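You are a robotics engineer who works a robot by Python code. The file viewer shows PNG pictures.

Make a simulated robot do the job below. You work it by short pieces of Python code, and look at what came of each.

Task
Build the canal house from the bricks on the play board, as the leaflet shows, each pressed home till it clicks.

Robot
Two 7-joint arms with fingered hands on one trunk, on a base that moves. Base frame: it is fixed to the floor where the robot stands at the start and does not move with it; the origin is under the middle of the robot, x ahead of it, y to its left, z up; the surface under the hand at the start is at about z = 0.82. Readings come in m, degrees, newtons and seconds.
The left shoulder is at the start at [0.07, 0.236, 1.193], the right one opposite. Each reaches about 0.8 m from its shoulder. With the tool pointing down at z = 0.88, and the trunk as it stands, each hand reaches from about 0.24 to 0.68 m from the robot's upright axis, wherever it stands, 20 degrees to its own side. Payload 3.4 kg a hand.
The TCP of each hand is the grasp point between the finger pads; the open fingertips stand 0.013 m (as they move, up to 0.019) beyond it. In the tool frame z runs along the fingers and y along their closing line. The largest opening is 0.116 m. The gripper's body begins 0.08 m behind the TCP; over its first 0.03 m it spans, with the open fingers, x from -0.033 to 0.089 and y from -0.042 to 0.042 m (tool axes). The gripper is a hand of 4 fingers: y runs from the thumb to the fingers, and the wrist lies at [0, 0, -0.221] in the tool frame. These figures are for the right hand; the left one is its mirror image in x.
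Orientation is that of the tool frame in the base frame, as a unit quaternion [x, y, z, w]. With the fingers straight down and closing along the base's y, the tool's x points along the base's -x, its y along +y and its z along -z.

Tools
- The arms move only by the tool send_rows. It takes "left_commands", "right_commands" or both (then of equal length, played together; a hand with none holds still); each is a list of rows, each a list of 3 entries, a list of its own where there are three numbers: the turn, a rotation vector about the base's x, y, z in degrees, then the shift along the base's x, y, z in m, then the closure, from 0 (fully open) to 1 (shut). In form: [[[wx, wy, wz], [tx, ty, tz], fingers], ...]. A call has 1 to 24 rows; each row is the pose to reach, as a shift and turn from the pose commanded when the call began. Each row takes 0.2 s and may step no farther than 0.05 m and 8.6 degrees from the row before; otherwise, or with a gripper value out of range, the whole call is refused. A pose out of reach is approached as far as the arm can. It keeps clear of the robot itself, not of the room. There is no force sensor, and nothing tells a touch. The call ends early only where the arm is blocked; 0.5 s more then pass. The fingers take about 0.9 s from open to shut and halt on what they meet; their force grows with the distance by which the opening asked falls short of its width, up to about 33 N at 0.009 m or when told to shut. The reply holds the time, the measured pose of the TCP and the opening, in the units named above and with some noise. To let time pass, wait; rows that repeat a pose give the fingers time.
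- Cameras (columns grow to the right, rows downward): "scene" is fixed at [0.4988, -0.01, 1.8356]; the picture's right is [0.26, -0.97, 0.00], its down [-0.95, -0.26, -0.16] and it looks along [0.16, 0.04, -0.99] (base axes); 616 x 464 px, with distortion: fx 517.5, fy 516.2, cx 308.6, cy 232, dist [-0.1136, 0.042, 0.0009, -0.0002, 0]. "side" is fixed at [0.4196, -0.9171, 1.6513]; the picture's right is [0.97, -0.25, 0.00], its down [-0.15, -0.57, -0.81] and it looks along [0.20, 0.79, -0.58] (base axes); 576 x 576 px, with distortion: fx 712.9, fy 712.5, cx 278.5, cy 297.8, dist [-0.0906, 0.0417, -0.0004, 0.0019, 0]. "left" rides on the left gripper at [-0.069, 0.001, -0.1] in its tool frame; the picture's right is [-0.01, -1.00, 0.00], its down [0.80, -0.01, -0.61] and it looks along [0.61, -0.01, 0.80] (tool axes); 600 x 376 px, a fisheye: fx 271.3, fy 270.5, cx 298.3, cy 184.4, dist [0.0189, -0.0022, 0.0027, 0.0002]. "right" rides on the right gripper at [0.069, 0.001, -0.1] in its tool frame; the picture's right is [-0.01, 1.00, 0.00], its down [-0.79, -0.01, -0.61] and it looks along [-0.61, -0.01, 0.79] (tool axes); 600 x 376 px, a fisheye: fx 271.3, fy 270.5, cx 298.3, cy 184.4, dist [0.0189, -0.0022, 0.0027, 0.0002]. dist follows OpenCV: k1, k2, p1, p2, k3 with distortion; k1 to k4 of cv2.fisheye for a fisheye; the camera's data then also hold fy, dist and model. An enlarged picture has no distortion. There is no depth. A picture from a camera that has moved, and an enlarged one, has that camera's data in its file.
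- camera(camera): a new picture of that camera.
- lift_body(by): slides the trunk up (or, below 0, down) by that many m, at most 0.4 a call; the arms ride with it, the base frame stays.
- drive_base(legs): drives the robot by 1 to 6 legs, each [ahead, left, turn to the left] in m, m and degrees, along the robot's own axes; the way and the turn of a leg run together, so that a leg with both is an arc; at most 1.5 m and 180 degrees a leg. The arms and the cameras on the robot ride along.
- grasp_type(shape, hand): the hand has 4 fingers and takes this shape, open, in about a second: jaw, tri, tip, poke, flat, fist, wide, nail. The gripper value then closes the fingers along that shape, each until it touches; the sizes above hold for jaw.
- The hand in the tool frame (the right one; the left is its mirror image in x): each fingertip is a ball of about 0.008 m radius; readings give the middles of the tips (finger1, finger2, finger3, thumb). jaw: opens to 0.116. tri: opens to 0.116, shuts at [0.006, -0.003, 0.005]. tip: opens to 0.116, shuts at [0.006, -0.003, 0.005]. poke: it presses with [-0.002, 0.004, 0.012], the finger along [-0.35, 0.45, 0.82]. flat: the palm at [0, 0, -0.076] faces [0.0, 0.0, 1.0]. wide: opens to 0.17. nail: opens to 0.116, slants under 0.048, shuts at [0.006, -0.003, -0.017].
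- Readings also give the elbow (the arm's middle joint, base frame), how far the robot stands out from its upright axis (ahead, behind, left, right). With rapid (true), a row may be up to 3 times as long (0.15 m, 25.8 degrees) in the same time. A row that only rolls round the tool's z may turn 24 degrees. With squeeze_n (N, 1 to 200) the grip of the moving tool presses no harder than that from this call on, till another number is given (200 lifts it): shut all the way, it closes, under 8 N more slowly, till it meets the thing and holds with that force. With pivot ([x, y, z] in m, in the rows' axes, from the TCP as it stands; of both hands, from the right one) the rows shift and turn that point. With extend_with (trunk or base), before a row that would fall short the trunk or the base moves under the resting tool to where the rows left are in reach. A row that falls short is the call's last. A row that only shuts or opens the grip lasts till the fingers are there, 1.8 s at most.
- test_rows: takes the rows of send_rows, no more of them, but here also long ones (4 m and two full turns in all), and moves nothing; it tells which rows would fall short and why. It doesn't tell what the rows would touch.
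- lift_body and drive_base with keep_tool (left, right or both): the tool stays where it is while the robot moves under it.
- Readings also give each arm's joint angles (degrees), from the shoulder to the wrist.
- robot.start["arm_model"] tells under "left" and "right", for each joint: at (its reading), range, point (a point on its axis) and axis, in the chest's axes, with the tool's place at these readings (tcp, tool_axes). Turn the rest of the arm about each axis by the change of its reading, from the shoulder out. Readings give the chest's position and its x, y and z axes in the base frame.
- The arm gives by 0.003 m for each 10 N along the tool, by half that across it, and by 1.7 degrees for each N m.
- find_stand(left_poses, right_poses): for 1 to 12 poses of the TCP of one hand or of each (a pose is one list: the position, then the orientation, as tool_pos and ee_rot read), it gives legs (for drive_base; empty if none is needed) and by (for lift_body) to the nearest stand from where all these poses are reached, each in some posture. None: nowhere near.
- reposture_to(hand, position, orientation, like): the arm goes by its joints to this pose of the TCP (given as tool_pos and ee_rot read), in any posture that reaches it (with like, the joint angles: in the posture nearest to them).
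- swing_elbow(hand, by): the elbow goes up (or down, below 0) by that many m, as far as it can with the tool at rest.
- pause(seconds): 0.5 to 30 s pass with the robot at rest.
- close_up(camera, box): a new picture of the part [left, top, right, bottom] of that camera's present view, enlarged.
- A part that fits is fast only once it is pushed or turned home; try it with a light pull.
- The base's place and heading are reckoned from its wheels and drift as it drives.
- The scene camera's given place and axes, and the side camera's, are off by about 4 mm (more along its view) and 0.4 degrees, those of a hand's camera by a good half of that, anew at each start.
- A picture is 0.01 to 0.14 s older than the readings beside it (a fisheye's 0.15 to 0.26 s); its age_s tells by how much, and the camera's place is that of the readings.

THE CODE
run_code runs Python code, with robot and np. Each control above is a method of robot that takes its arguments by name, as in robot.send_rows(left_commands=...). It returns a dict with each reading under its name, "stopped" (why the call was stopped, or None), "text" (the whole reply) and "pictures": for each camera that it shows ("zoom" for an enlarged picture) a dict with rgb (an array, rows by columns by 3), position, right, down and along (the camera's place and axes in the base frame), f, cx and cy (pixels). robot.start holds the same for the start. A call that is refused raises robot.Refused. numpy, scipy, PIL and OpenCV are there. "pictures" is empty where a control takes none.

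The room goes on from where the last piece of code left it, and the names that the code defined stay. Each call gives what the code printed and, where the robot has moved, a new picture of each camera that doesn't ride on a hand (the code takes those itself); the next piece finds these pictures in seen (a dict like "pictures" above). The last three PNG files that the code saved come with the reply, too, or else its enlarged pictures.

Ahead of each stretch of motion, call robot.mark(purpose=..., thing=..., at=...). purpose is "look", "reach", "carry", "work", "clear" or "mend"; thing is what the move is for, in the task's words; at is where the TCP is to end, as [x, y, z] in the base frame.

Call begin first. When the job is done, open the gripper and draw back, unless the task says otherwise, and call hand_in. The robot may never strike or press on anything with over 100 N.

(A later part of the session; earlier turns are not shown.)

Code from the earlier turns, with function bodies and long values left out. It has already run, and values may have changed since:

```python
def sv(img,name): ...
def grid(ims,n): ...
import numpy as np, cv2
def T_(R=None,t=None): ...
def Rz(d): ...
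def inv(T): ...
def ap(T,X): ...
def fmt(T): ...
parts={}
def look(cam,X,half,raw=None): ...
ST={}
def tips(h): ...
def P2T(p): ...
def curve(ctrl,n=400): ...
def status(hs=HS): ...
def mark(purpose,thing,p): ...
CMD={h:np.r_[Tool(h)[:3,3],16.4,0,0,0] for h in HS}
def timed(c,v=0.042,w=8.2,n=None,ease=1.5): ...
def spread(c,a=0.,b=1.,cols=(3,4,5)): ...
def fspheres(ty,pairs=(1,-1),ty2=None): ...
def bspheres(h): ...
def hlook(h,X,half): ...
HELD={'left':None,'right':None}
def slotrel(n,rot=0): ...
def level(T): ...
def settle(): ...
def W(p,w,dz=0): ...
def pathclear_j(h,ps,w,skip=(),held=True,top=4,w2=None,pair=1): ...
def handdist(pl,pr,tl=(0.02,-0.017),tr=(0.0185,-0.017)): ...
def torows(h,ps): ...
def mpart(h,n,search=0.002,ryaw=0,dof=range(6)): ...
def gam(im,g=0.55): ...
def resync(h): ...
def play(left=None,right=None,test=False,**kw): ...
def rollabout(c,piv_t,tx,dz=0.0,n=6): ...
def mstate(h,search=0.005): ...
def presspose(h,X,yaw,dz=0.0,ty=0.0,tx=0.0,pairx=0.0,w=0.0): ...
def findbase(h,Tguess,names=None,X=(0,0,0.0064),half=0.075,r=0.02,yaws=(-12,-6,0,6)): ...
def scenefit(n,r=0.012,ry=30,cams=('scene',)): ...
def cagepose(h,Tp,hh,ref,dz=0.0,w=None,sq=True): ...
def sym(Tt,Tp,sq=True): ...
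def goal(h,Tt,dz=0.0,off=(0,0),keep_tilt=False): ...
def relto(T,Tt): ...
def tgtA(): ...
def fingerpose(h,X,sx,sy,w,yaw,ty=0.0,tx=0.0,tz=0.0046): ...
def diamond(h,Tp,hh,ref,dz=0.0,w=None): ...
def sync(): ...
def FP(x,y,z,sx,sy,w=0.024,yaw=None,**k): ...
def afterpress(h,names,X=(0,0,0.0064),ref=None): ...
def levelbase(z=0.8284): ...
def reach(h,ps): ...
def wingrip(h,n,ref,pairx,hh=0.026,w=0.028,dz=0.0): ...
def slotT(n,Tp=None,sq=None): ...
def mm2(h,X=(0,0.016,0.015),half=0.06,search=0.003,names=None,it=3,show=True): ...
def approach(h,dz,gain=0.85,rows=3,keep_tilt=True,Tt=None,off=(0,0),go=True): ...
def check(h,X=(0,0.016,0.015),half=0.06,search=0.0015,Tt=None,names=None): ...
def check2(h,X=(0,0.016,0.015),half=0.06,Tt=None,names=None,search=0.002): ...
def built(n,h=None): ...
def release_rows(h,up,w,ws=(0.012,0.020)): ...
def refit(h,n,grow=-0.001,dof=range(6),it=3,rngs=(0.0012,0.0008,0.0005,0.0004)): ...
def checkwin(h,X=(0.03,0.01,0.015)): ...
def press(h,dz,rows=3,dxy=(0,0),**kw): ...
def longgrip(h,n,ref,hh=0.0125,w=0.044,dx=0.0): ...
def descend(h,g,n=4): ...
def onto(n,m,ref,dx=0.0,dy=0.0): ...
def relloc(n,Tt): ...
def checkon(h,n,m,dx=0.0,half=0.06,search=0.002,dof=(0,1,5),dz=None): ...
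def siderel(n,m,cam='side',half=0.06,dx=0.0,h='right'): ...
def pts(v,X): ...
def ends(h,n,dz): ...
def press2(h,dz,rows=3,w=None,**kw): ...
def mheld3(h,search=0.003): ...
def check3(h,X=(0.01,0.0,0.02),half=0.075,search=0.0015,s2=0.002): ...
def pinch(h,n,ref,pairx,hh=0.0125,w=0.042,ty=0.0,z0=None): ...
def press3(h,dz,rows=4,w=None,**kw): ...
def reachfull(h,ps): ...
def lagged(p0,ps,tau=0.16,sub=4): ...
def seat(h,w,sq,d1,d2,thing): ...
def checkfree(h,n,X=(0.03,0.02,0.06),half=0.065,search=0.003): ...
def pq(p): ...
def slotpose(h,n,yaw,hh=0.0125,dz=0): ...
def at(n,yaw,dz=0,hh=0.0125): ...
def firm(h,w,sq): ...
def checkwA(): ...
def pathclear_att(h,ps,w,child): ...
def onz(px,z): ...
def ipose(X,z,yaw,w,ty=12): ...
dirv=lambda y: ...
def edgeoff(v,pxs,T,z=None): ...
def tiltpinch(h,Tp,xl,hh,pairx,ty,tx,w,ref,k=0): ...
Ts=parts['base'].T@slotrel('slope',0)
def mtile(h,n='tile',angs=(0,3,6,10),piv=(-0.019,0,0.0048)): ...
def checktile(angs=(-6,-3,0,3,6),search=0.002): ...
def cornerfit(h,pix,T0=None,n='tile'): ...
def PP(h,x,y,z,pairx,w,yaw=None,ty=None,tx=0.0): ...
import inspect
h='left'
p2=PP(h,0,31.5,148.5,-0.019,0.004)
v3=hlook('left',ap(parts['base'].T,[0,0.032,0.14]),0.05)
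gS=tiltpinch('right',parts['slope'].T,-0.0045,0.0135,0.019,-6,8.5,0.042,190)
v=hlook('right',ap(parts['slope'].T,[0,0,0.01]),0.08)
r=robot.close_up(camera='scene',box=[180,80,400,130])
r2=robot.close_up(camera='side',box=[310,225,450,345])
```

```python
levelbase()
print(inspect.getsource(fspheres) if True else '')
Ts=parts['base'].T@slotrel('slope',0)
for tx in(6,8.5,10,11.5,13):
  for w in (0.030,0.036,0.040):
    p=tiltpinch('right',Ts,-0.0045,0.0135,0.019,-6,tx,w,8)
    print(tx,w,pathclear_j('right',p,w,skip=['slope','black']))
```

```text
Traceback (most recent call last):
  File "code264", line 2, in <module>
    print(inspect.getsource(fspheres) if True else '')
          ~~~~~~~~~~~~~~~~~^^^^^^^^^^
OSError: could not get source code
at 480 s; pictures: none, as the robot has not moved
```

```python
Ts=parts['base'].T@slotrel('slope',0)
for tx in(6,8.5,10,11.5,13):
  for w in (0.030,0.036,0.040):
    p=tiltpinch('right',Ts,-0.0045,0.0135,0.019,-6,tx,w,8)
    print(tx,w,pathclear_j('right',p,w,skip=['slope','black']))
print(np.round(fspheres(0.024,(1,-1),None)*1000,1))
print(np.round(bspheres('right')*1000,1))
```

```text
6 0.03 {'red6': -2.9, 'redA': -1.3, 'lblue': 0.7, 'whiteB': 2.6}
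6 0.036 {'red6': -3.9, 'redA': -2.2, 'lblue': 0.1, 'whiteB': 1.4}
6 0.04 {'red6': -4.6, 'redA': -2.7, 'lblue': -0.4, 'whiteB': 0.6}
8.5 0.03 {'red6': -0.6, 'redA': -0.1, 'lblue': 1.7, 'base': 3.8}
8.5 0.036 {'red6': -1.6, 'redA': -1.0, 'lblue': 0.9, 'whiteB': 3.8}
8.5 0.04 {'red6': -2.2, 'redA': -1.7, 'lblue': 0.3, 'whiteB': 3.0}
10 0.03 {'red6': 0.8, 'redA': 1.1, 'lblue': 2.6, 'base': 3.4}
10 0.036 {'red6': -0.2, 'redA': 0.1, 'lblue': 1.7, 'base': 5.1}
10 0.04 {'red6': -0.8, 'redA': -0.6, 'lblue': 1.2, 'whiteB': 4.2}
11.5 0.03 {'redA': 2.3, 'red6': 2.3, 'base': 3.0, 'lblue': 3.7}
11.5 0.036 {'red6': 1.3, 'redA': 1.4, 'lblue': 2.8, 'base': 4.6}
11.5 0.04 {'redA': 0.7, 'red6': 0.7, 'lblue': 2.2, 'board': 4.9}
13 0.03 {'base': 2.4, 'red6': 3.7, 'redA': 3.8, 'lblue': 4.9}
13 0.036 {'redA': 2.8, 'red6': 2.8, 'base': 4.1, 'lblue': 4.1}
13 0.04 {'redA': 2.1, 'red6': 2.1, 'lblue': 3.5, 'board': 4.2}
[[ 19.   24.    5.    8. ]
 [ 19.   25.6   0.9   8.1]
 [ 19.   27.3  -3.3   8.2]
 [ 19.   28.9  -7.4   8.3]
 [ 19.   30.6 -11.6   8.4]
 [ 19.   32.2 -15.7   8.5]
 [ 19.   34.6 -20.2   8.8]
 [ 19.   37.1 -24.8   9. ]
 [ 19.   39.5 -29.4   9.3]
 [ 19.   41.9 -33.9   9.5]
 [ 19.   44.4 -38.4   9.8]
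 [ 19.   46.8 -43.   10. ]
 [ 19.   44.4 -48.9  10.1]
 [ 19.   42.  -54.7  10.3]
 [ 19.   39.6 -60.6  10.4]
 [ 19.   37.2 -66.4  10.6]
 [ 19.   34.8 -72.3  10.7]
 [ 19.   32.4 -78.1  10.9]
 [ 19.  -24.    5.    8. ]
 [ 19.  -25.6   0.9   8.1]
 [ 19.  -27.3  -3.3   8.2]
 [ 19.  -28.9  -7.4   8.3]
 [ 19.  -30.6 -11.6   8.4]
 [ 19.  -32.2 -15.7   8.5]
 [ 19.  -34.6 -20.2   8.8]
 [ 19.  -37.1 -24.8   9. ]
 [ 19.  -39.5 -29.4   9.3]
 [ 19.  -41.9 -33.9   9.5]
 [ 19.  -44.4 -38.4   9.8]
 [ 19.  -46.8 -43.   10. ]
 [ 19.  -44.4 -48.9  10.1]
 [ 19.  -42.  -54.7  10.3]
 [ 19.  -39.6 -60.6  10.4]
 [ 19.  -37.2 -66.4  10.6]
 [ 19.  -34.8 -72.3  10.7]
 [ 19.  -32.4 -78.1  10.9]
 [-19.   24.    5.    8. ]
 [-19.   25.6   0.9   8.1]
 [-19.   27.3  -3.3   8.2]
 [-19.   28.9  -7.4   8.3]
 [-19.   30.6 -11.6   8.4]
 [-19.   32.2 -15.7   8.5]
 [-19.   34.6 -20.2   8.8]
 [-19.   37.1 -24.8   9. ]
 [-19.   39.5 -29.4   9.3]
 [-19.   41.9 -33.9   9.5]
 [-19.   44.4 -38.4   9.8]
 [-19.   46.8 -43.   10. ]
 [-19.   44.4 -48.9  10.1]
 [-19.   42.  -54.7  10.3]
 [-19.   39.6 -60.6  10.4]
 [-19.   37.2 -66.4  10.6]
 [-19.   34.8 -72.3  10.7]
 [-19.   32.4 -78.1  10.9]
 [-19.  -24.    5.    8. ]
 [-19.  -25.6   0.9   8.1]
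 [-19.  -27.3  -3.3   8.2]
 [-19.  -28.9  -7.4   8.3]
 [-19.  -30.6 -11.6   8.4]
 [-19.  -32.2 -15.7   8.5]
 [-19.  -34.6 -20.2   8.8]
 [-19.  -37.1 -24.8   9. ]
 [-19.  -39.5 -29.4   9.3]
 [-19.  -41.9 -33.9   9.5]
 [-19.  -44.4 -38.4   9.8]
 [-19.  -46.8 -43.   10. ]
 [-19.  -44.4 -48.9  10.1]
 [-19.  -42.  -54.7  10.3]
 [-19.  -39.6 -60.6  10.4]
 [-19.  -37.2 -66.4  10.6]
 [-19.  -34.8 -72.3  10.7]
 [-19.  -32.4 -78.1  10.9]]
[[ -23.   -32.   -90.    11.5]
 [ -23.   -32.  -105.    11.5]
 [ -23.   -32.  -120.    11.5]
 [ -23.   -11.   -90.    11.5]
 [ -23.   -11.  -105.    11.5]
 [ -23.   -11.  -120.    11.5]
 [ -23.    11.   -90.    11.5]
 [ -23.    11.  -105.    11.5]
 [ -23.    11.  -120.    11.5]
 [ -23.    32.   -90.    11.5]
 [ -23.    32.  -105.    11.5]
 [ -23.    32.  -120.    11.5]
 [   0.   -32.   -90.    11.5]
 [   0.   -32.  -105.    11.5]
 [   0.   -32.  -120.    11.5]
 [   0.   -11.   -90.    11.5]
 [   0.   -11.  -105.    11.5]
 [   0.   -11.  -120.    11.5]
 [   0.    11.   -90.    11.5]
 [   0.    11.  -105.    11.5]
 [   0.    11.  -120.    11.5]
 [   0.    32.   -90.    11.5]
 [   0.    32.  -105.    11.5]
 [   0.    32.  -120.    11.5]
 [  23.   -32.   -90.    11.5]
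 [  23.   -32.  -105.    11.5]
 [  23.   -32.  -120.    11.5]
 [  23.   -11.   -90.    11.5]
 [  23.   -11.  -105.    11.5]
 [  23.   -11.  -120.    11.5]
 [  23.    11.   -90.    11.5]
 [  23.    11.  -105.    11.5]
 [  23.    11.  -120.    11.5]
 [  23.    32.   -90.    11.5]
 [  23.    32.  -105.    11.5]
 [  23.    32.  -120.    11.5]
 [   0.     0.  -150.    40. ]
 [   0.     0.  -170.    40. ]
 [   0.     0.  -190.    40. ]
 [   0.     0.  -221.    62. ]
 [  76.     0.  -105.    21. ]
 [  50.     0.  -115.    10. ]
 [ -40.   -20.  -110.    15. ]
 [ -40.    20.  -110.    15. ]]
at 480 s; pictures: none, as the robot has not moved
```

```python
Tb=parts['base'].T@slotrel('black',0)
gB=tiltpinch('left',parts['black'].T,0,0.0145,0.019,0,0,0.078,-7,90)
pB=tiltpinch('left',Tb,0,0.0145,0.019,0,0,0.064,-82,-90)
print(np.round(gB,4),np.round(pB,4))
L0=CMD['left'].copy()
print(reachfull('left',[W(L0,0.02,0.03),W(gB,0.078,0.1),gB]))
print(reachfull('left',[W(L0,0.02,0.03),W(gB,0.078,0.1),gB,W(gB,0.064,0.04),W(pB,0.064,0.04),pB,W(pB,0.064,-0.02)]))
print(pathclear_j('left',gB,0.078,skip=['black','slope']))
print(pathclear_j('left',pB,0.064,skip=['black','slope']))
print(pathclear_j('left',pB,0.078,skip=['black','slope']))
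t=robot.test_rows(left_commands=torows('left',np.array([W(L0,0.02,0.03),W(gB,0.078,0.1),gB,W(gB,0.064,0.04),W(pB,0.064,0.04),pB])))['text']; print(t)
```

```text
[ 0.5782  0.3434  0.8478 -7.3285  0.      0.      0.3276] [  0.7011   0.1469   0.8539 -82.5116   0.       0.       0.4483]
every row is in reach
left hand would fall short: row 7 (row 7: the arm would meet the other arm; short by 0.02 m and 0.0 degrees; the last pose is in reach with the trunk moved by -0.1 m; with extend_with the robot looks for a place from which the rows are in reach)
{'board': 5.3, 'greyB': 66.7, 'red6': 71.3, 'whiteB': 71.5}
{'base': 2.2, 'board': 11.4, 'redC': 12.3, 'tile': 12.8}
{'base': 3.4, 'board': 11.4, 'redC': 12.3, 'tile': 12.8}
every row is in reach
left fingertips at the last pose, as now bent (base frame): [[0.712, 0.129, 0.85], [0.709, 0.167, 0.849], [0.689, 0.164, 0.849], [0.695, 0.127, 0.85]]
at 480 s; pictures: scene, side
```

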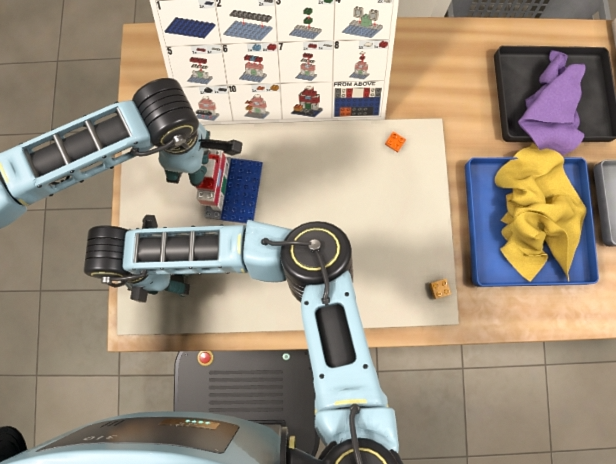

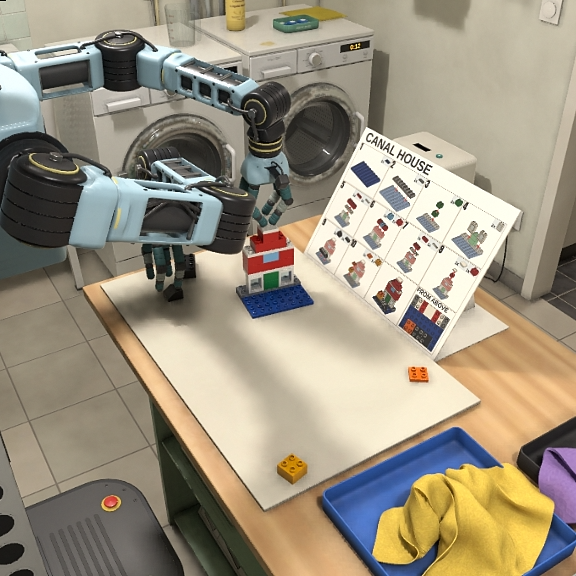

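```python
gS=tiltpinch('right',parts['slope'].T,-0.0045,0.0139,0.019,-6,8.5,0.040,190)
psR=descend('right',gS,n=5)
L1=W(CMD['left'],0.004,0.028)
psL=timed(np.array([CMD['left'],L1]),n=5)
print(pathclear_j('right',psR,0.040))
mark('reach','black slope brick',gS)
play(left=psL,right=psR,squeeze_n=8); settle(); status()
mpart('right','slope')
v=look('side',ap(parts['slope'].T,[0,0,0.015]),0.05)
v2=look('side',ap(parts['base'].T,[0,0.032,0.135]),0.04)
sv(grid([ST['img','slope'],gam(v.rgb,0.6),gam(v2.rgb,0.8)],3),'a.png')
```

```text
{'board': -0.7, 'slope': 3.9, 'black': 23.9, 'redB': 67.4}
left t 482.3 at [ 702.6  248.4 1011.7] [-81.92   4.37  -0.13] err [-0.4 -1.4  0.1] [ 0.06  0.02 -0.13] open 0.0043 q [93.3, 7.7, -97.5, 71.4, -87.2, 88.1, -124.9]
   tips [[-18.9, 9.8, 4.5], [19.4, 10.2, 5.3], [19.1, -9.4, 5.5], [-19.6, -10.0, 4.5]]
right t 482.3 at [503.3 256.3 848.8] [190.73  -5.85   8.48] err [0.6  0.42 0.97] [-0.36  0.15 -0.02] open 0.0401 q [64.6, -1.5, -98.1, 83.9, -108.5, 88.7, 3.9]
   tips [[18.5, 27.7, 4.4], [-18.7, 28.7, 5.2], [-18.6, -27.5, 4.9], [17.2, -27.7, 5.0]]
right slope d [-0.01 -0.02 -0.03] xyz   514.90   258.08   827.75  yaw -168.99 pitch   0.01 roll  -0.33 n 262/262 med 0.48
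   in tool xyz    14.38    -2.55    18.54  yaw -179.03 pitch  -5.93 roll 171.12
   tips in part [[-6.1, 27.7, 18.1], [31.0, 28.9, 21.3], [31.8, -26.7, 13.0], [-3.8, -26.9, 9.2]]
at 482 s; pictures: scene, side, a.png
```

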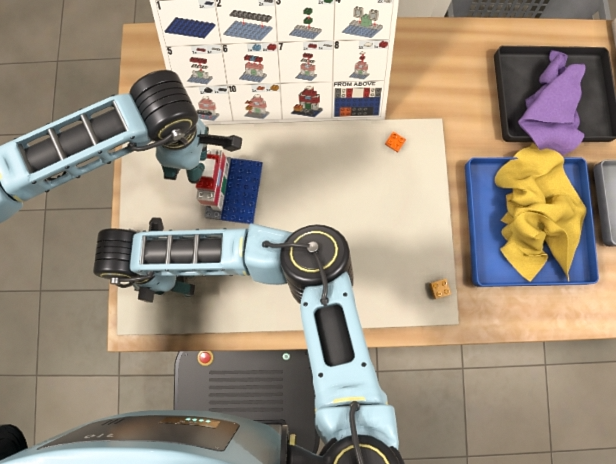

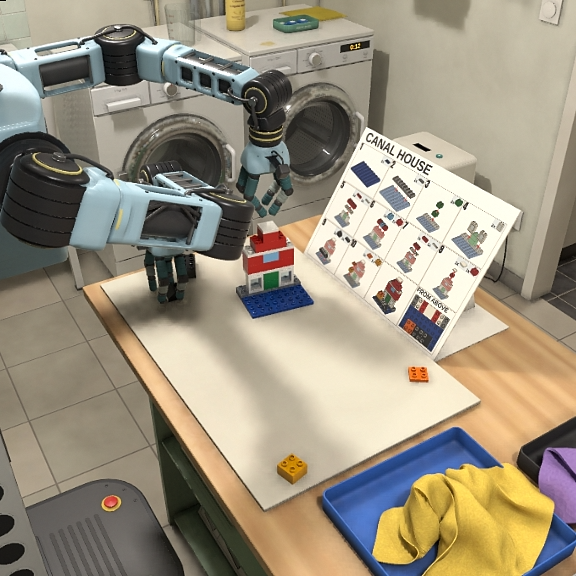

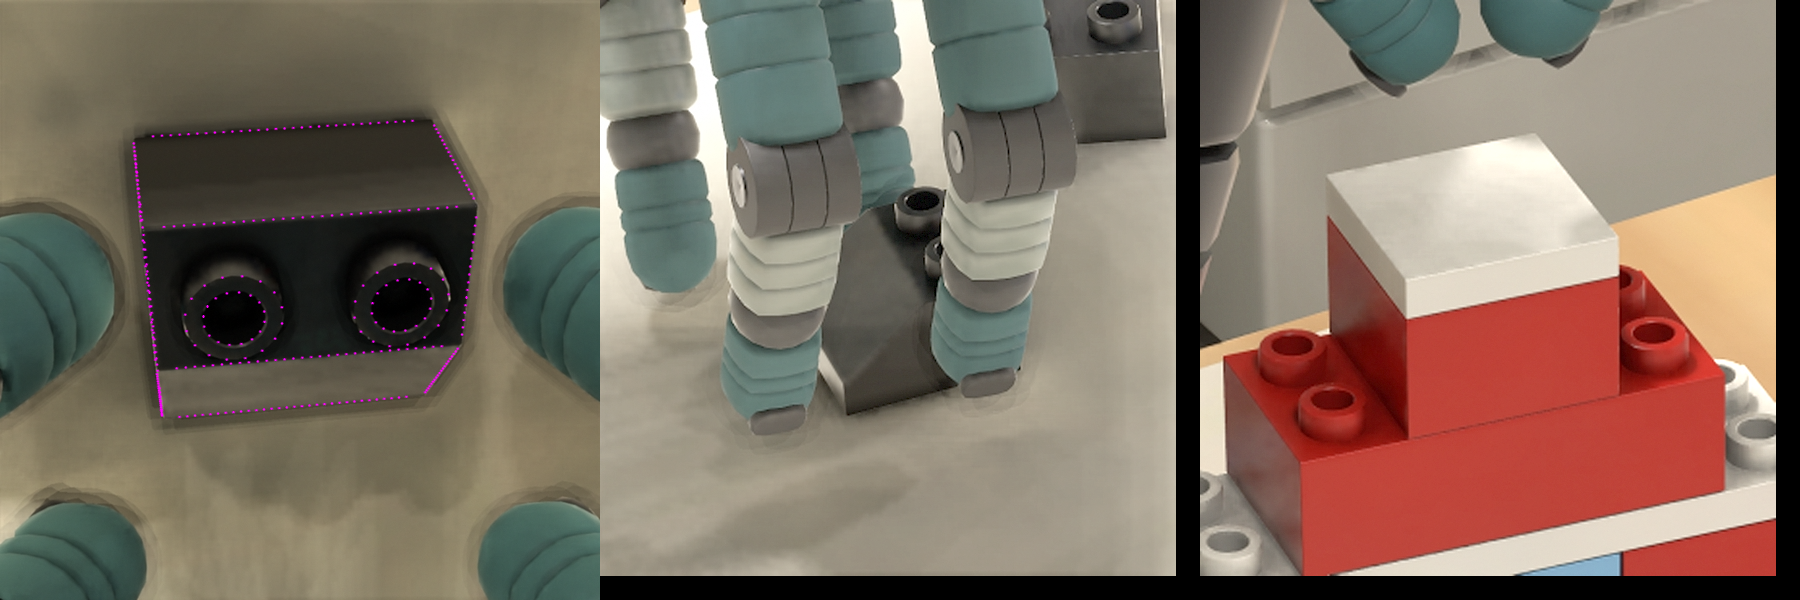

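```python
h='right'; c=CMD[h].copy()
mark('reach','black slope brick',c)
play(right=[W(c,0.0355),W(c,0.031),W(c,0.025),W(c,0.025)],squeeze_n=8); settle(); status([h])
mpart('right','slope')
sv(ST['img','slope'],'a.png')
```

```text
right t 484.7 at [503.4 256.2 848.4] [190.72  -5.89   8.53] err [0.65 0.33 0.53] [-0.37  0.11  0.03] open 0.0265 q [64.6, -1.5, -98.1, 83.8, -108.5, 88.7, 3.8]
   tips [[19.1, 21.4, 3.3], [-19.2, 11.6, 1.9], [-19.4, -10.8, 2.6], [19.6, -21.4, 4.2]]
right slope d [-0.04  0.02 -0.09] xyz   514.93   258.29   828.31  yaw -168.96 pitch  -0.03 roll   0.52 n 224/224 med 0.49
   in tool xyz    14.39    -2.67    17.94  yaw -179.07 pitch  -5.89 roll 171.97
   tips in part [[-6.6, 21.8, 17.3], [31.5, 12.0, 21.3], [32.2, -10.1, 17.5], [-6.3, -20.5, 10.4]]
at 485 s; pictures: scene, side, a.png
```

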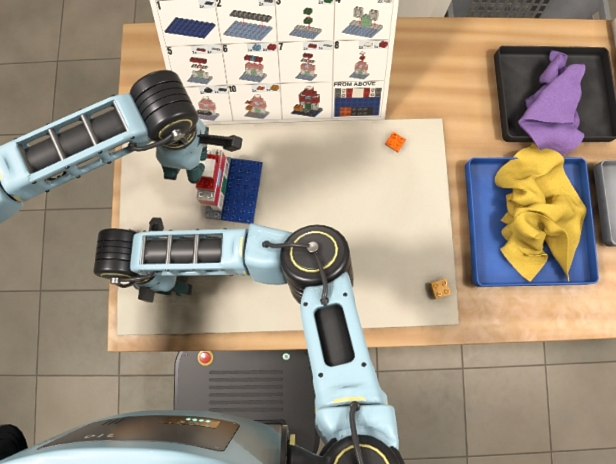

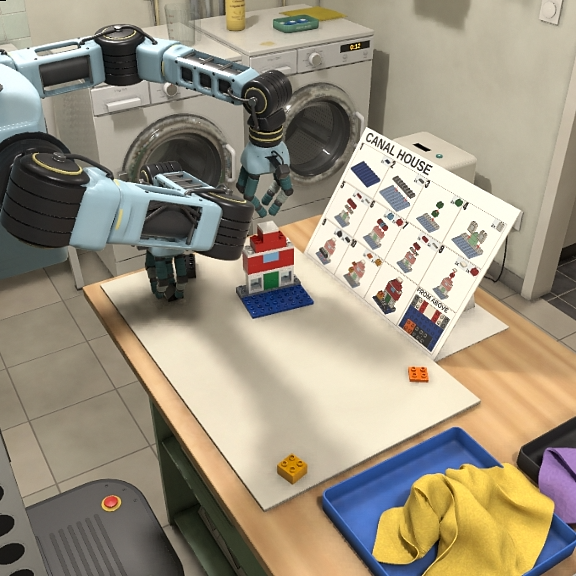

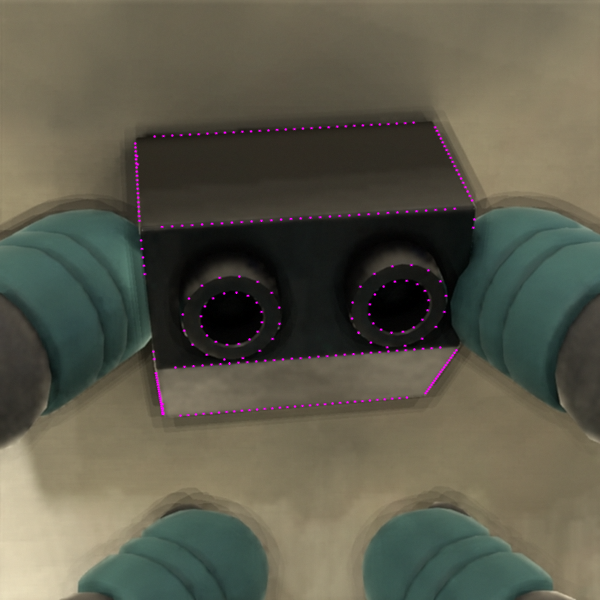

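```python
HELD['right']=('slope',inv(P2T(CMD['right']))@parts['slope'].T)
R0=CMD['right'].copy(); L0=CMD['left'].copy()
Rw=np.r_[0.68,-0.06,0.895,8,16,8.5,R0[6]]
r1=W(R0,0.025,0.045); r2=r1.copy(); r2[:3]=[0.53,0.09,0.90]
cR=spread(curve([R0,r1,r2,Rw]),0.03,1.0)
psR=timed(cR,v=0.042,w=8.3)
hB=W(gB,0.078,0.028)
l1=L0.copy(); l1[:3]=[0.60,0.335,1.015]
l2=hB.copy(); l2[2]=0.95
cL=spread(curve([L0,l1,l2,hB]),0.0,0.85,cols=(3,4,5,6))
psL=timed(cL,v=0.03,w=8.0)
n=len(psR); print(n,len(psL))
psL=np.vstack([[L0]*(n-len(psL)),psL])
print('R',pathclear_j('right',lagged(R0,psR)[4:],0.032,w2=0.008))
for w_,a,b in((0.02,0,n-10),(0.06,n-10,n-5),(0.078,n-5,n)): print('L',pathclear_j('left',psL[a:b],w_))
print([round(handdist(a,b)) for a,b in zip(psL,psR)])
print([round(handdist(a,Rw)) for a in (pB,W(pB,0.064,0.05))])
print(play(left=psL,right=psR,test=True)[:300])
```

```text
25 13
R {'board': 21.9, 'black': 41.7, 'whiteA': 60.5, 'redB': 64.2}
L {'tile': 21.7, 'redC': 23.9, 'red4': 43.0, 'whiteA': 62.0}
L {'tile': 53.2, 'redC': 56.5, 'red4': 66.0, 'whiteA': 73.1}
L {'black': 19.1, 'board': 33.3, 'slope': 33.7, 'whiteA': 71.3}
[56, 54, 52, 51, 52, 54, 53, 53, 54, 56, 58, 62, 58, 60, 73, 94, 122, 155, 192, 226, 235, 248, 264, 279, 284]
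[47, 69]
right hand would fall short: row 24 (row 24: joint 7 at its end (1 is at the shoulder); short by 0.004 m and 53.0 degrees; another posture of the arm reaches the last pose; with extend_with the robot looks for a place from which the rows are in reach)
left fingertips at the last pose, as now bent (b
at 485 s; pictures: scene, side
```

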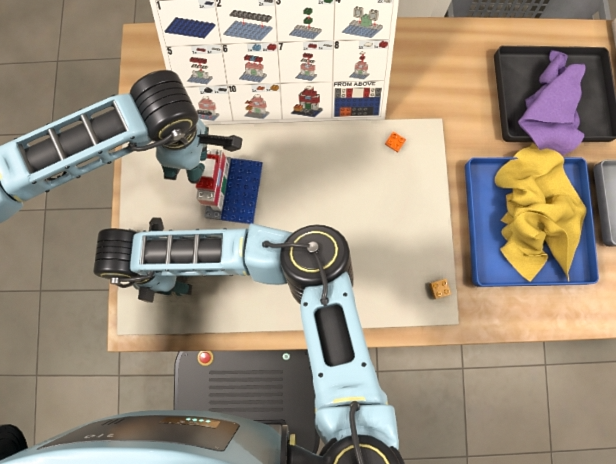

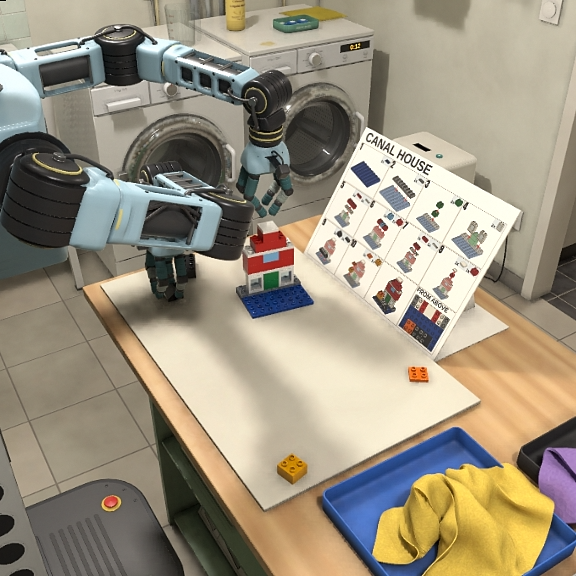

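```python
print([ (j['range']) for j in robot.start['arm_model']['right']['joints']] if 'joints' in robot.start['arm_model']['right'] else robot.start['arm_model']['right'])
pS=tiltpinch('right',Ts,-0.0065,0.0139,0.019,-6,11.5,0.025,8)
print(np.round(pS,4))
for yw in (8,368):
    for ty in(16,-6):
        for xy in ([0.68,-0.06],[0.64,0.03]):
            q=Rw.copy(); q[3]=yw; q[4]=ty; q[:2]=xy; m=(r2+q)/2; m[:3]=r2[:3]
            print(yw,ty,xy,reachfull('right',[r1,m,q])[:150])
    m[3]=(191+yw)/2; q=pS.copy(); q[3]+=yw-8; q2=q.copy(); q2[1]-=0.1; q2[2]+=0.02
    print(reachfull('right',[r1,m,q2,q])[:200])
```

```text
{'at': [100.3, 31.8, -73.27, 81.19, -84.29, 113.03, 141.86], 'range': [[-66.0, 170.0], [-23.0, 147.0], [-147.0, 147.0], [2.0, 144.0], [-164.0, 164.0], [-115.0, 115.0], [-172.0, 172.0]], 'point': [[0.0662, -0.1695, 0.0003], [0.0662, -0.2364, 0.0002], [0.1348, -0.2797, 0.0129], [0.3075, -0.3572, 0.0533], [0.3842, -0.3055, 0.0943], [0.5012, -0.1562, 0.1757], [0.5014, -0.1561, 0.1207]], 'axis': [[0.0, -1.0, -0.0003], [0.182, 0.0003, -0.9833], [0.8357, -0.527, 0.1545], [-0.3234, -0.2449, 0.914], [0.5666, 0.7235, 0.3943], [-0.7863, 0.6179, -0.0038], [0.0051, 0.0004, -1.0]], 'slides': [False, False, False, False, False, False, False], 'tcp': [0.5023, -0.1561, -0.0458], 'tool_axes': [[-1.0, 0.0003, -0.0051], [0.0003, 1.0, 0.0004], [0.0051, 0.0004, -1.0]]}
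[ 0.7582  0.1726  0.8552  7.4884 -6.     11.5     0.7845]
8 16 [0.68, -0.06] right hand would fall short: row 3 (row 3: joint 7 at its end (1 is at the shoulder); short by 0.038 m and 47.0 degrees; another posture of the arm re
8 16 [0.64, 0.03] right hand would fall short: row 3 (row 3: joint 7 at its end (1 is at the shoulder); short by 0.018 m and 34.0 degrees; another posture of the arm re
8 -6 [0.68, -0.06] right hand would fall short: row 3 (row 3: joint 3, 7 at its end (1 is at the shoulder); short by 0.022 m and 26.0 degrees; another posture of the arm
8 -6 [0.64, 0.03] right hand would fall short: row 3 (row 3: joint 3, 7 at its end (1 is at the shoulder); short by 0.004 m and 9.0 degrees; another posture of the arm 
right hand would fall short: row 3, 4 (row 3: joint 7 at its end (1 is at the shoulder); short by 0.021 m and 26.0 degrees; another posture of the arm reaches the last pose; with extend_with the robot
368 16 [0.68, -0.06] right hand would fall short: row 3 (row 3: joint 7 at its end (1 is at the shoulder); short by 0.086 m and 37.0 degrees; another posture of the arm re
368 16 [0.64, 0.03] right hand would fall short: row 3 (row 3: joint 7 at its end (1 is at the shoulder); short by 0.041 m and 28.0 degrees; another posture of the arm re
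368 -6 [0.68, -0.06] right hand would fall short: row 3 (row 3: joint 3, 7 at its end (1 is at the shoulder); short by 0.049 m and 20.0 degrees; another posture of the arm
368 -6 [0.64, 0.03] right hand would fall short: row 3 (row 3: joint 3, 7 at its end (1 is at the shoulder); short by 0.012 m and 7.0 degrees; another posture of the arm 
right hand would fall short: row 3, 4 (row 3: joint 3, 7 at its end (1 is at the shoulder); short by 0.05 m and 19.0 degrees; another posture of the arm reaches the last pose; with extend_with the rob
at 485 s; pictures: scene, side
```

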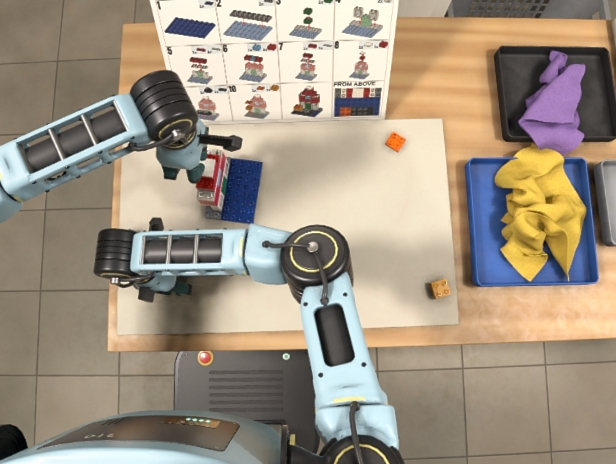

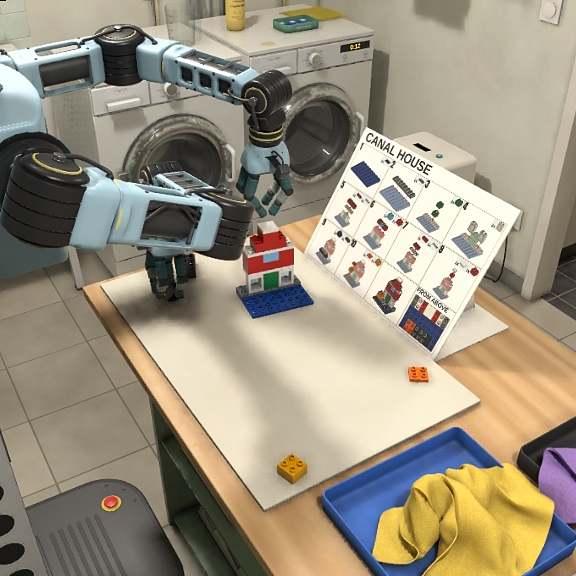

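```python
def torows_u(h,ps):
    rows=torows(h,np.array(ps,float)); prev=np.zeros(3)
    for r in rows:
        v=np.array(r[0]); a=np.linalg.norm(v)
        if a>1e-6:
            v2=v*(a-360)/a
            if np.linalg.norm(v2-prev)<np.linalg.norm(v-prev): v=v2
        r[0]=[float(x) for x in v]; prev=v
    return rows
def reachu(h,ps): return robot.test_rows(**{h+'_commands':torows_u(h,ps)})['text'].split('\n')[0][:420]
q2=pS.copy(); q2[1]-=0.1; q2[2]+=0.02
print(np.round([r[0] for r in torows('right',psR[20:])],1))
print(reachu('right',np.vstack([psR[1::2],psR[-1:],[q2,pS]])))
```

```text
[[ -24.5  -10.  -155.8]
 [ -27.4   -9.1 -163.3]
 [ -30.5   -7.8 -170.7]
 [  33.2    6.3  176.2]
 [  33.3    5.6  173.7]]
every row is in reach
at 485 s; pictures: scene, side
```

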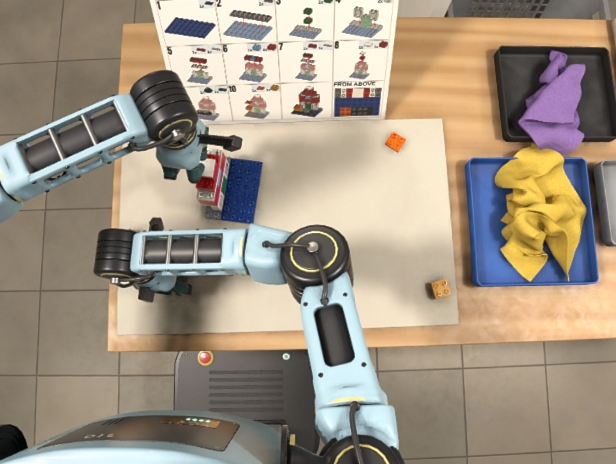

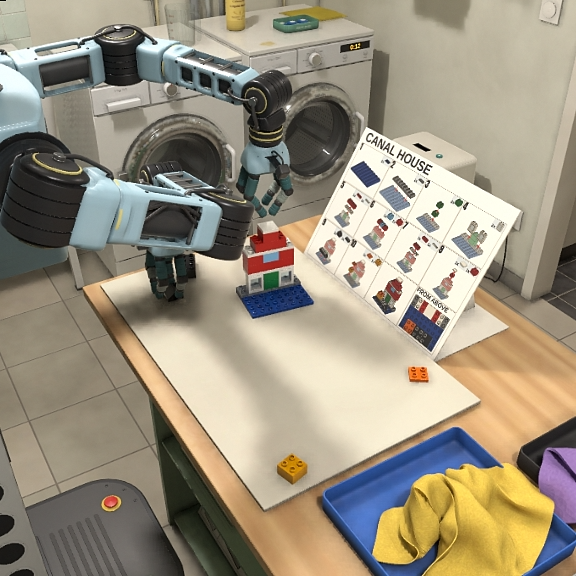

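```python
Rw=np.r_[0.68,-0.07,0.895,22,14,8.5,R0[6]]
cR=spread(curve([R0,r1,r2,Rw]),0.03,1.0)
psR=timed(cR,v=0.042,w=8.3)
psL=timed(cL,v=0.03,w=8.0)
n=len(psR); print(n,len(psL))
psL=np.vstack([[L0]*(n-len(psL)),psL])
print('R',pathclear_j('right',lagged(R0,psR)[4:],0.032,w2=0.008))
hd=[round(handdist(a,b)) for a,b in zip(psL,psR)]; print(hd)
print([round(handdist(a,Rw)) for a in (pB,W(pB,0.064,0.05))])
t=play(left=psL,right=psR,test=True); print(t[:100])
if n<=24 and min(hd)>40 and t.startswith('every'):
    mark('carry','black slope brick',Rw)
    play(left=psL,right=psR,squeeze_n=8); settle(); status()
    mheld3('right'); mpart('left','black',search=0.005,ryaw=6)
    sv(grid([ST['img','slope'],ST['img','black']],2),'a.png')
```

```text
23 13
R {'board': 23.1, 'black': 43.3, 'whiteA': 60.5, 'redB': 64.2}
[56, 53, 51, 51, 53, 53, 53, 54, 57, 60, 65, 65, 74, 92, 118, 150, 186, 221, 238, 250, 265, 283, 290]
[55, 74]
every row is in reach
left fingertips at the last pose, as now bent (base frame): [[0.598, 0.351, 0.
left t 491.2 at [578.  343.3 876.6] [-7.47  0.22  0.2 ] err [-0.11 -0.08  0.77] [-0.14  0.22  0.2 ] open 0.0783 q [83.1, 38.9, -109.1, 106.7, -102.7, 69.6, -42.8]
   tips [[-18.8, 47.0, 4.6], [19.2, 46.8, 5.5], [19.1, -47.4, 4.5], [-19.1, -47.5, 4.1]]
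right t 491.2 at [679.7 -69.5 895.5] [21.72 14.08  8.3 ] err [-0.26  0.52  0.52] [-0.28  0.08 -0.2 ] open 0.0263 q [56.1, 63.9, -73.1, 99.8, -92.6, 87.0, 119.2]
   tips [[18.9, 21.2, 5.0], [-18.7, 15.6, 2.8], [-19.2, -14.7, 3.3], [18.9, -22.4, 5.4]]
right slope d [-0.   -0.    0.01] xyz   662.51   -76.00   880.34  yaw   22.35 pitch  19.98 roll   3.11 n 223/224 med 0.25
   in tool xyz    14.37    -1.79    18.63  yaw -179.44 pitch  -5.97 roll 174.48 moved [ 0.    0.01 -0.01]
left black d [-0.    0.03 -0.08] xyz   560.25   344.50   827.39  yaw  -97.22 pitch  -0.17 roll   0.53 n 493/505 med 0.27
   in tool xyz    17.91    -1.15    48.41  yaw  -90.11 pitch   0.17 roll -179.47
   tips in part [[-48.0, 37.2, 43.6], [-47.8, -0.8, 43.1], [46.4, -0.9, 43.8], [46.5, 37.3, 43.8]]
at 491 s; pictures: scene, side, a.png
```

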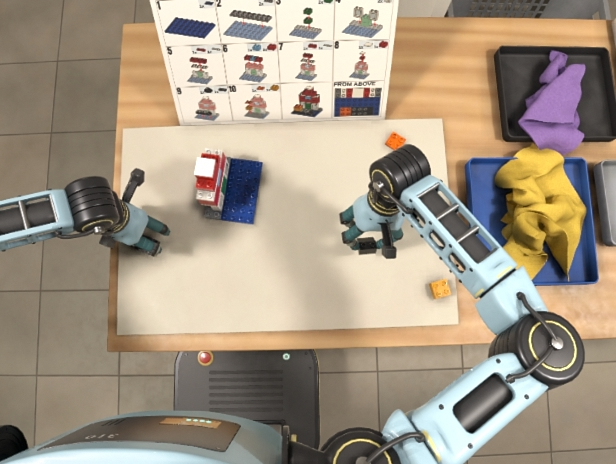

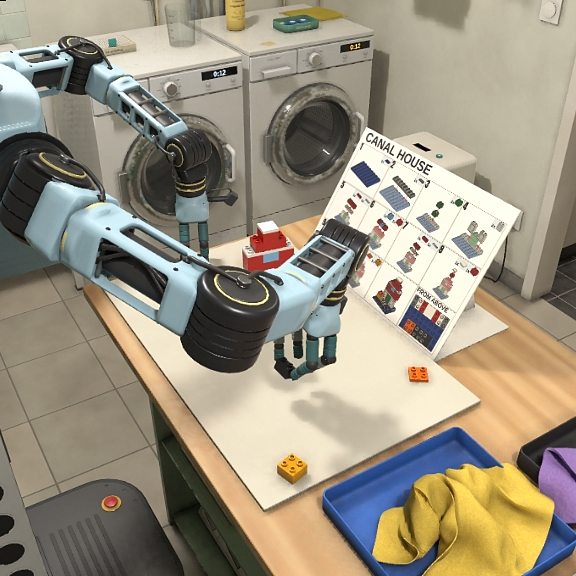

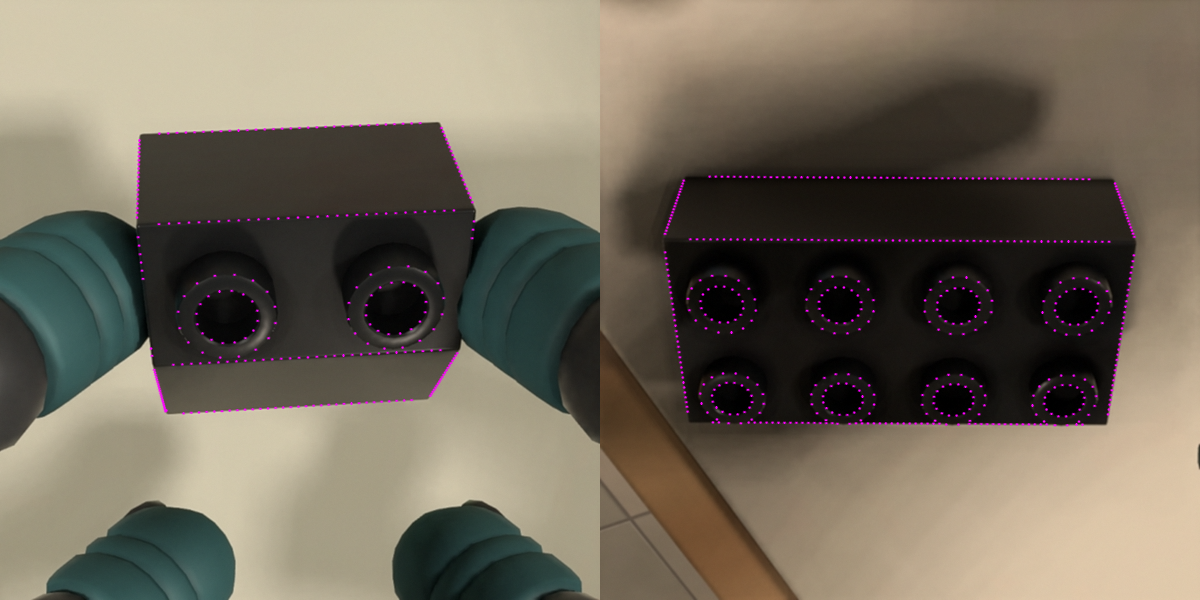

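```python
h='left'
gB=tiltpinch('left',level(parts['black'].T),0,0.0145,0.019,0,0,0.074,-7,90)
print(np.round(gB-CMD[h],4))
ps=descend(h,gB,n=4)
ps=np.vstack([ps,[W(gB,0.068),W(gB,0.063),W(gB,0.057),W(gB,0.057)]])
mark('reach','black 2x4 brick',gB)
play(left=ps,squeeze_n=8); settle(); status([h])
mpart('left','black',search=0.003)
sv(ST['img','black'],'a.png')
```

```text
[ 0.0009 -0.0012 -0.0293  0.1061  0.      0.      0.0345]
left t 494.8 at [577.8 340.  847.9] [-7.4   0.23  0.15] err [-1.28 -2.11  1.38] [-0.18  0.23  0.15] open 0.0578 q [79.8, 36.9, -110.4, 103.2, -105.2, 66.8, -42.8]
   tips [[-18.4, 35.5, 5.3], [19.4, 38.5, 4.1], [18.8, -37.6, 4.4], [-19.1, -35.8, 5.1]]
left black d [0.   0.01 0.  ] xyz   560.20   344.92   827.42  yaw  -97.18 pitch  -0.11 roll   0.73 n 470/477 med 0.29
   in tool xyz    19.10     0.40    19.08  yaw  -90.05 pitch   0.11 roll -179.27
   tips in part [[-35.0, 37.7, 13.4], [-38.1, -0.1, 15.1], [38.0, 0.5, 14.6], [36.3, 38.3, 13.4]]
at 495 s; pictures: scene, side, a.png
```

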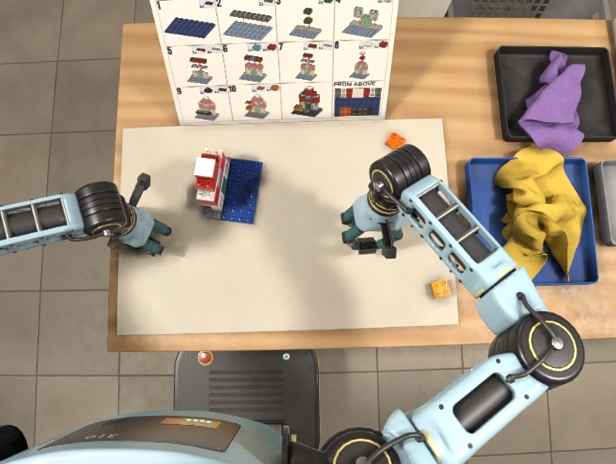

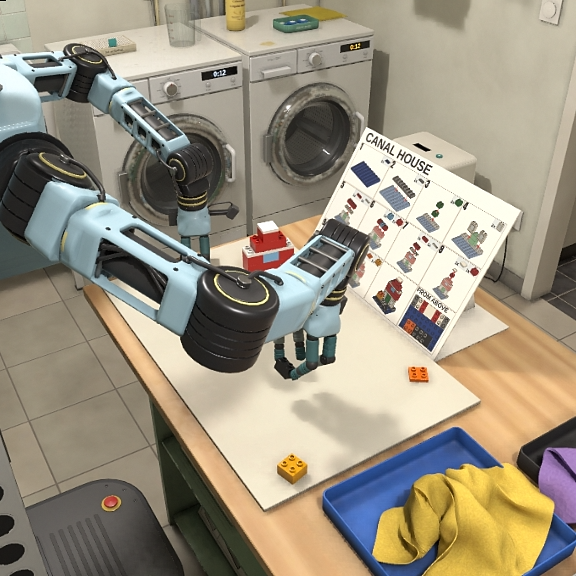

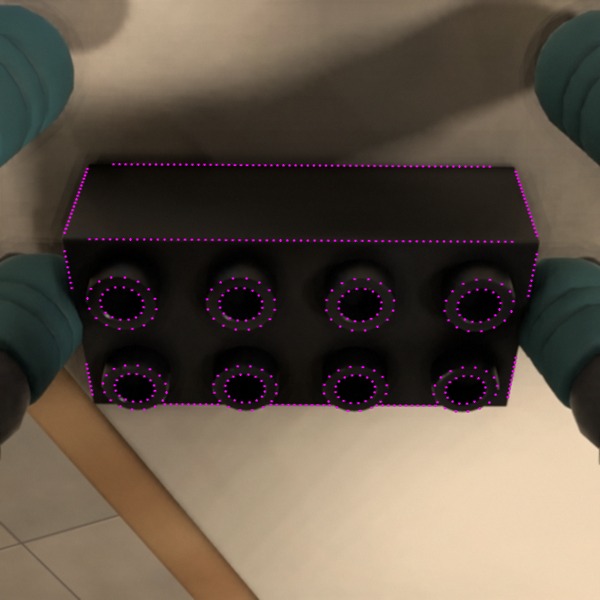

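```python
HELD[h]=('black',inv(P2T(CMD[h]))@parts['black'].T)
L0=CMD[h].copy()
Tb=parts['base'].T@slotrel('black',0)
Tt=sym(Tb,T_(Rz(-75))@parts['black'].T,False); print(fmt(Tt))
g=goal(h,Tt,0.012,keep_tilt=True); print(np.round(g,4))
l1=W(L0,0.057,0.04); l1[0]-=0.003
l2=l1.copy(); l2[:3]=[0.555,0.15,0.895]
l3=g.copy(); l3[:3]+=[-0.012,-0.004,0.03]
c=spread(curve([L0,l1,l2,l3,g]),0.06,0.85)
ps=timed(c,v=0.034,w=8.0,ease=2); print(len(ps))
lg=lagged(L0,ps)
print(pathclear_j(h,ps[2:],0.062,pair=-1,w2=0.052,skip=['slope']),pathclear_j(h,lg[6:],0.062,skip=['slope']))
print(min(handdist(a,CMD['right']) for a in ps))
print(play(left=ps,test=True)[:60])
```

```text
xyz   698.65   165.69   834.80  yaw -172.51 pitch   0.00 roll   0.00
[  0.7007   0.1467   0.8659 -82.5581   0.       0.       0.5086]
14
{'base': 8.0, 'tile': 12.4, 'redC': 13.3, 'board': 17.1} {'base': 8.4, 'tile': 12.4, 'redC': 13.4, 'whiteA': 13.7}
56.91697067976168
every row is in reach
left fingertips at the last pose, as n
at 495 s; pictures: scene, side
```

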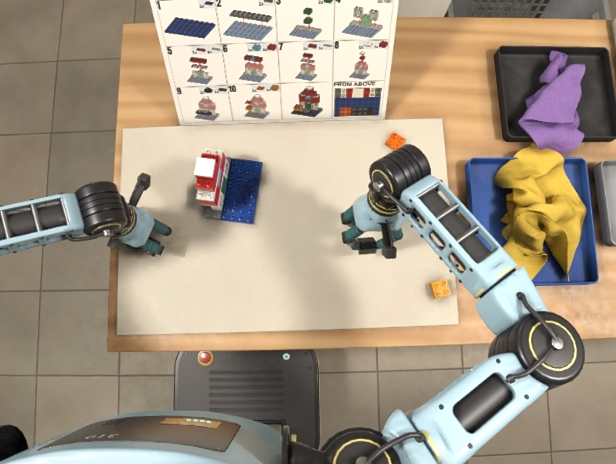

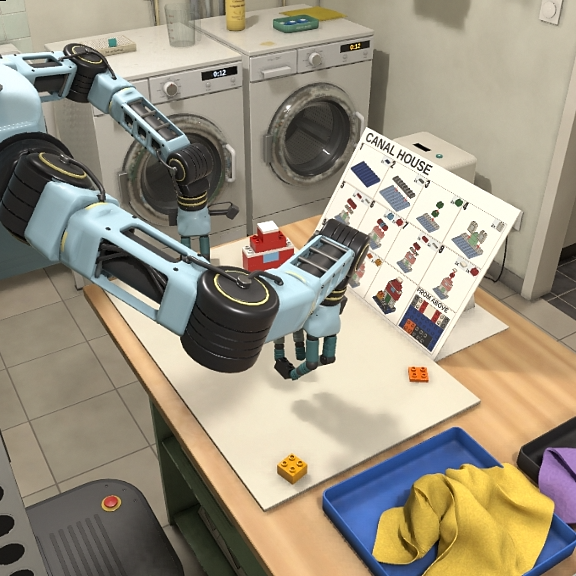

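```python
mark('carry','black 2x4 brick',goal(h,Tt,0,keep_tilt=True))
play(left=ps,squeeze_n=8); settle(); status([h])
mheld3(h,0.002); sync(); mm2(h,X=(-0.005,-0.005,0.015),half=0.07,search=0.004); print('rel',fmt(relto(parts['black'].T,slotT('black'))))
v=look('side',ap(parts['base'].T,[0,-0.01,0.06]),0.11)
sv(grid([ST['img','black'],ST['img','model'],gam(v.rgb,0.7)],3),'a.png')
```

```text
left t 499.6 at [700.  147.2 866.8] [-82.68   0.36  -0.  ] err [-0.69  0.46  0.96] [-0.13  0.36 -0.  ] open 0.0577 q [76.2, -11.9, -104.7, 49.3, -93.1, 72.5, -125.5]
   tips [[-18.4, 35.5, 5.3], [19.0, 37.5, 5.3], [19.5, -36.7, 3.9], [-19.1, -35.8, 5.1]]
left black d [ 0. -0.  0.] xyz   698.82   165.14   847.58  yaw -172.53 pitch   0.01 roll   0.71 n 468/474 med 0.40
   in tool xyz    18.53     0.50    18.30  yaw  -90.03 pitch  -0.01 roll -179.29 moved [-0.01 -0.03 -0.1 ]
left model d [ 0.01 -0.08  0.03] xyz   710.16   200.43   827.93  yaw    7.66 pitch  -0.07 roll  -0.48 n 1269/1298 med 0.34
rel xyz     0.09    -1.63    12.99  yaw   -0.19 pitch   0.06 roll  -0.24
at 500 s; pictures: scene, side, a.png
```

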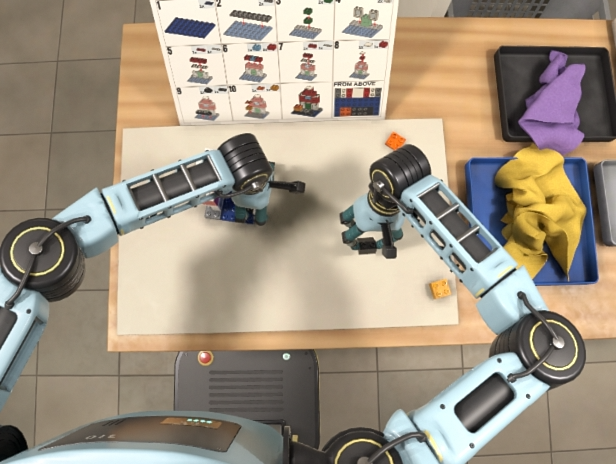

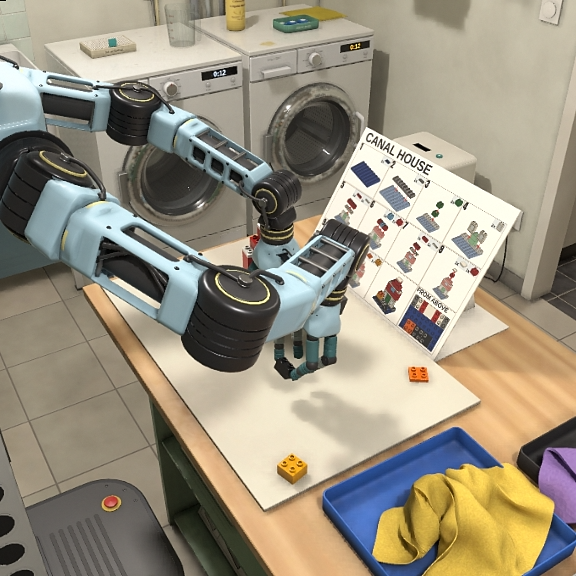

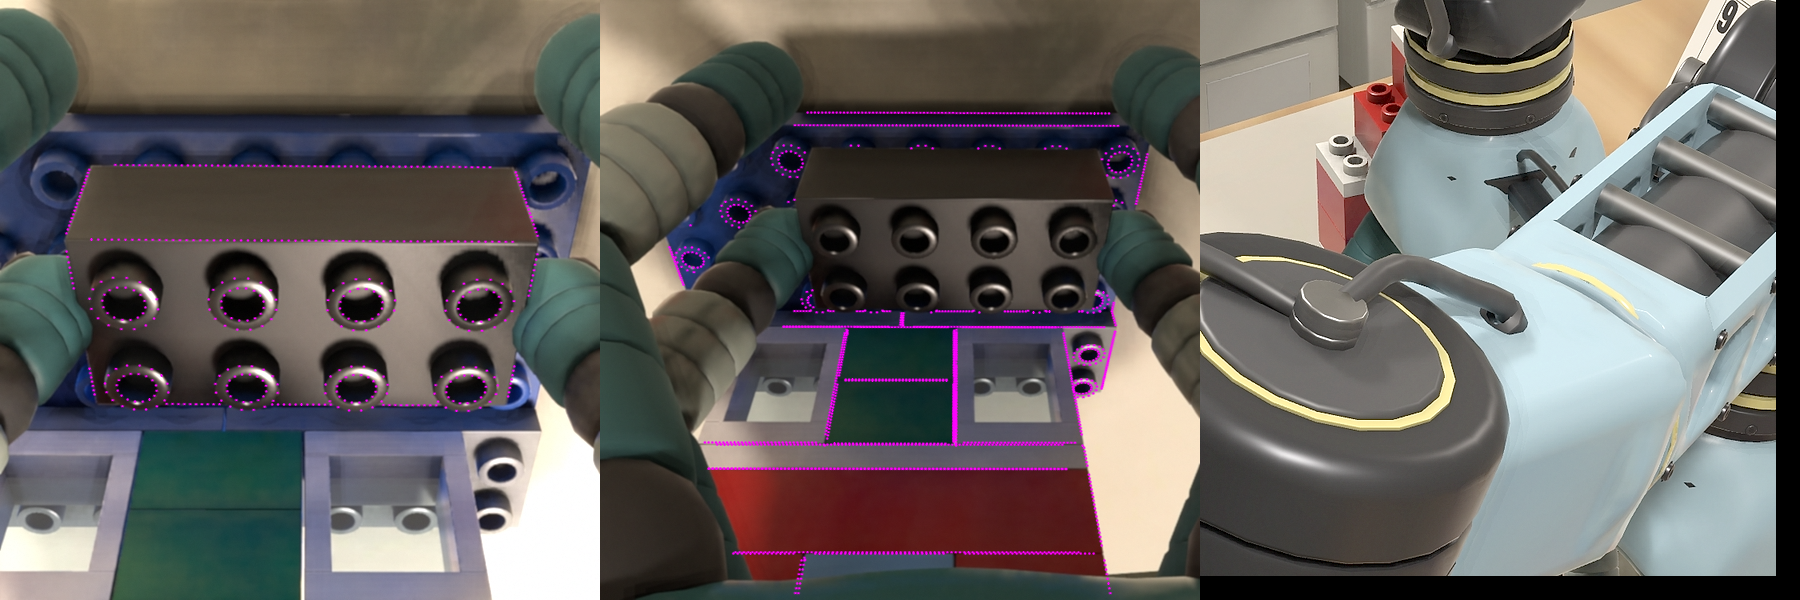

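```python
def chkB(search=0.0015):
    mheld3(h,0.002); sync(); mm2(h,X=(-0.005,-0.005,0.015),half=0.07,search=search); print('rel',fmt(relto(parts['black'].T,slotT('black'))))
    return grid([ST['img','black'],ST['img','model']],2)
approach(h,0.0062,gain=0.8)
sv(chkB(),'a.png')
```

```text
left t 501.4 at [700.2 147.1 859.1] [-8.267e+01  3.200e-01  2.000e-02] err [-0.39 -0.82  0.01] [-0.3   0.32  0.02] open 0.0572 q [75.4, -12.2, -105.1, 48.5, -93.4, 71.9, -125.9]
   tips [[-18.4, 35.5, 5.3], [18.7, 36.6, 5.4], [18.2, -37.4, 3.5], [-19.1, -35.8, 5.1]]
left black d [0.01 0.01 0.  ] xyz   698.09   166.81   840.45  yaw -172.38 pitch  -0.39 roll   0.20 n 466/473 med 0.42
   in tool xyz    19.07     0.07    18.62  yaw  -89.99 pitch   0.39 roll -179.80 moved [0.04 0.05 0.12]
left model d [-0.    0.01 -0.  ] xyz   710.38   201.29   827.79  yaw    7.86 pitch  -0.07 roll  -0.50 n 1234/1340 med 0.36
rel xyz    -0.87    -0.58     6.00  yaw   -0.24 pitch   0.46 roll   0.31
at 501 s; pictures: scene, side, a.png
```

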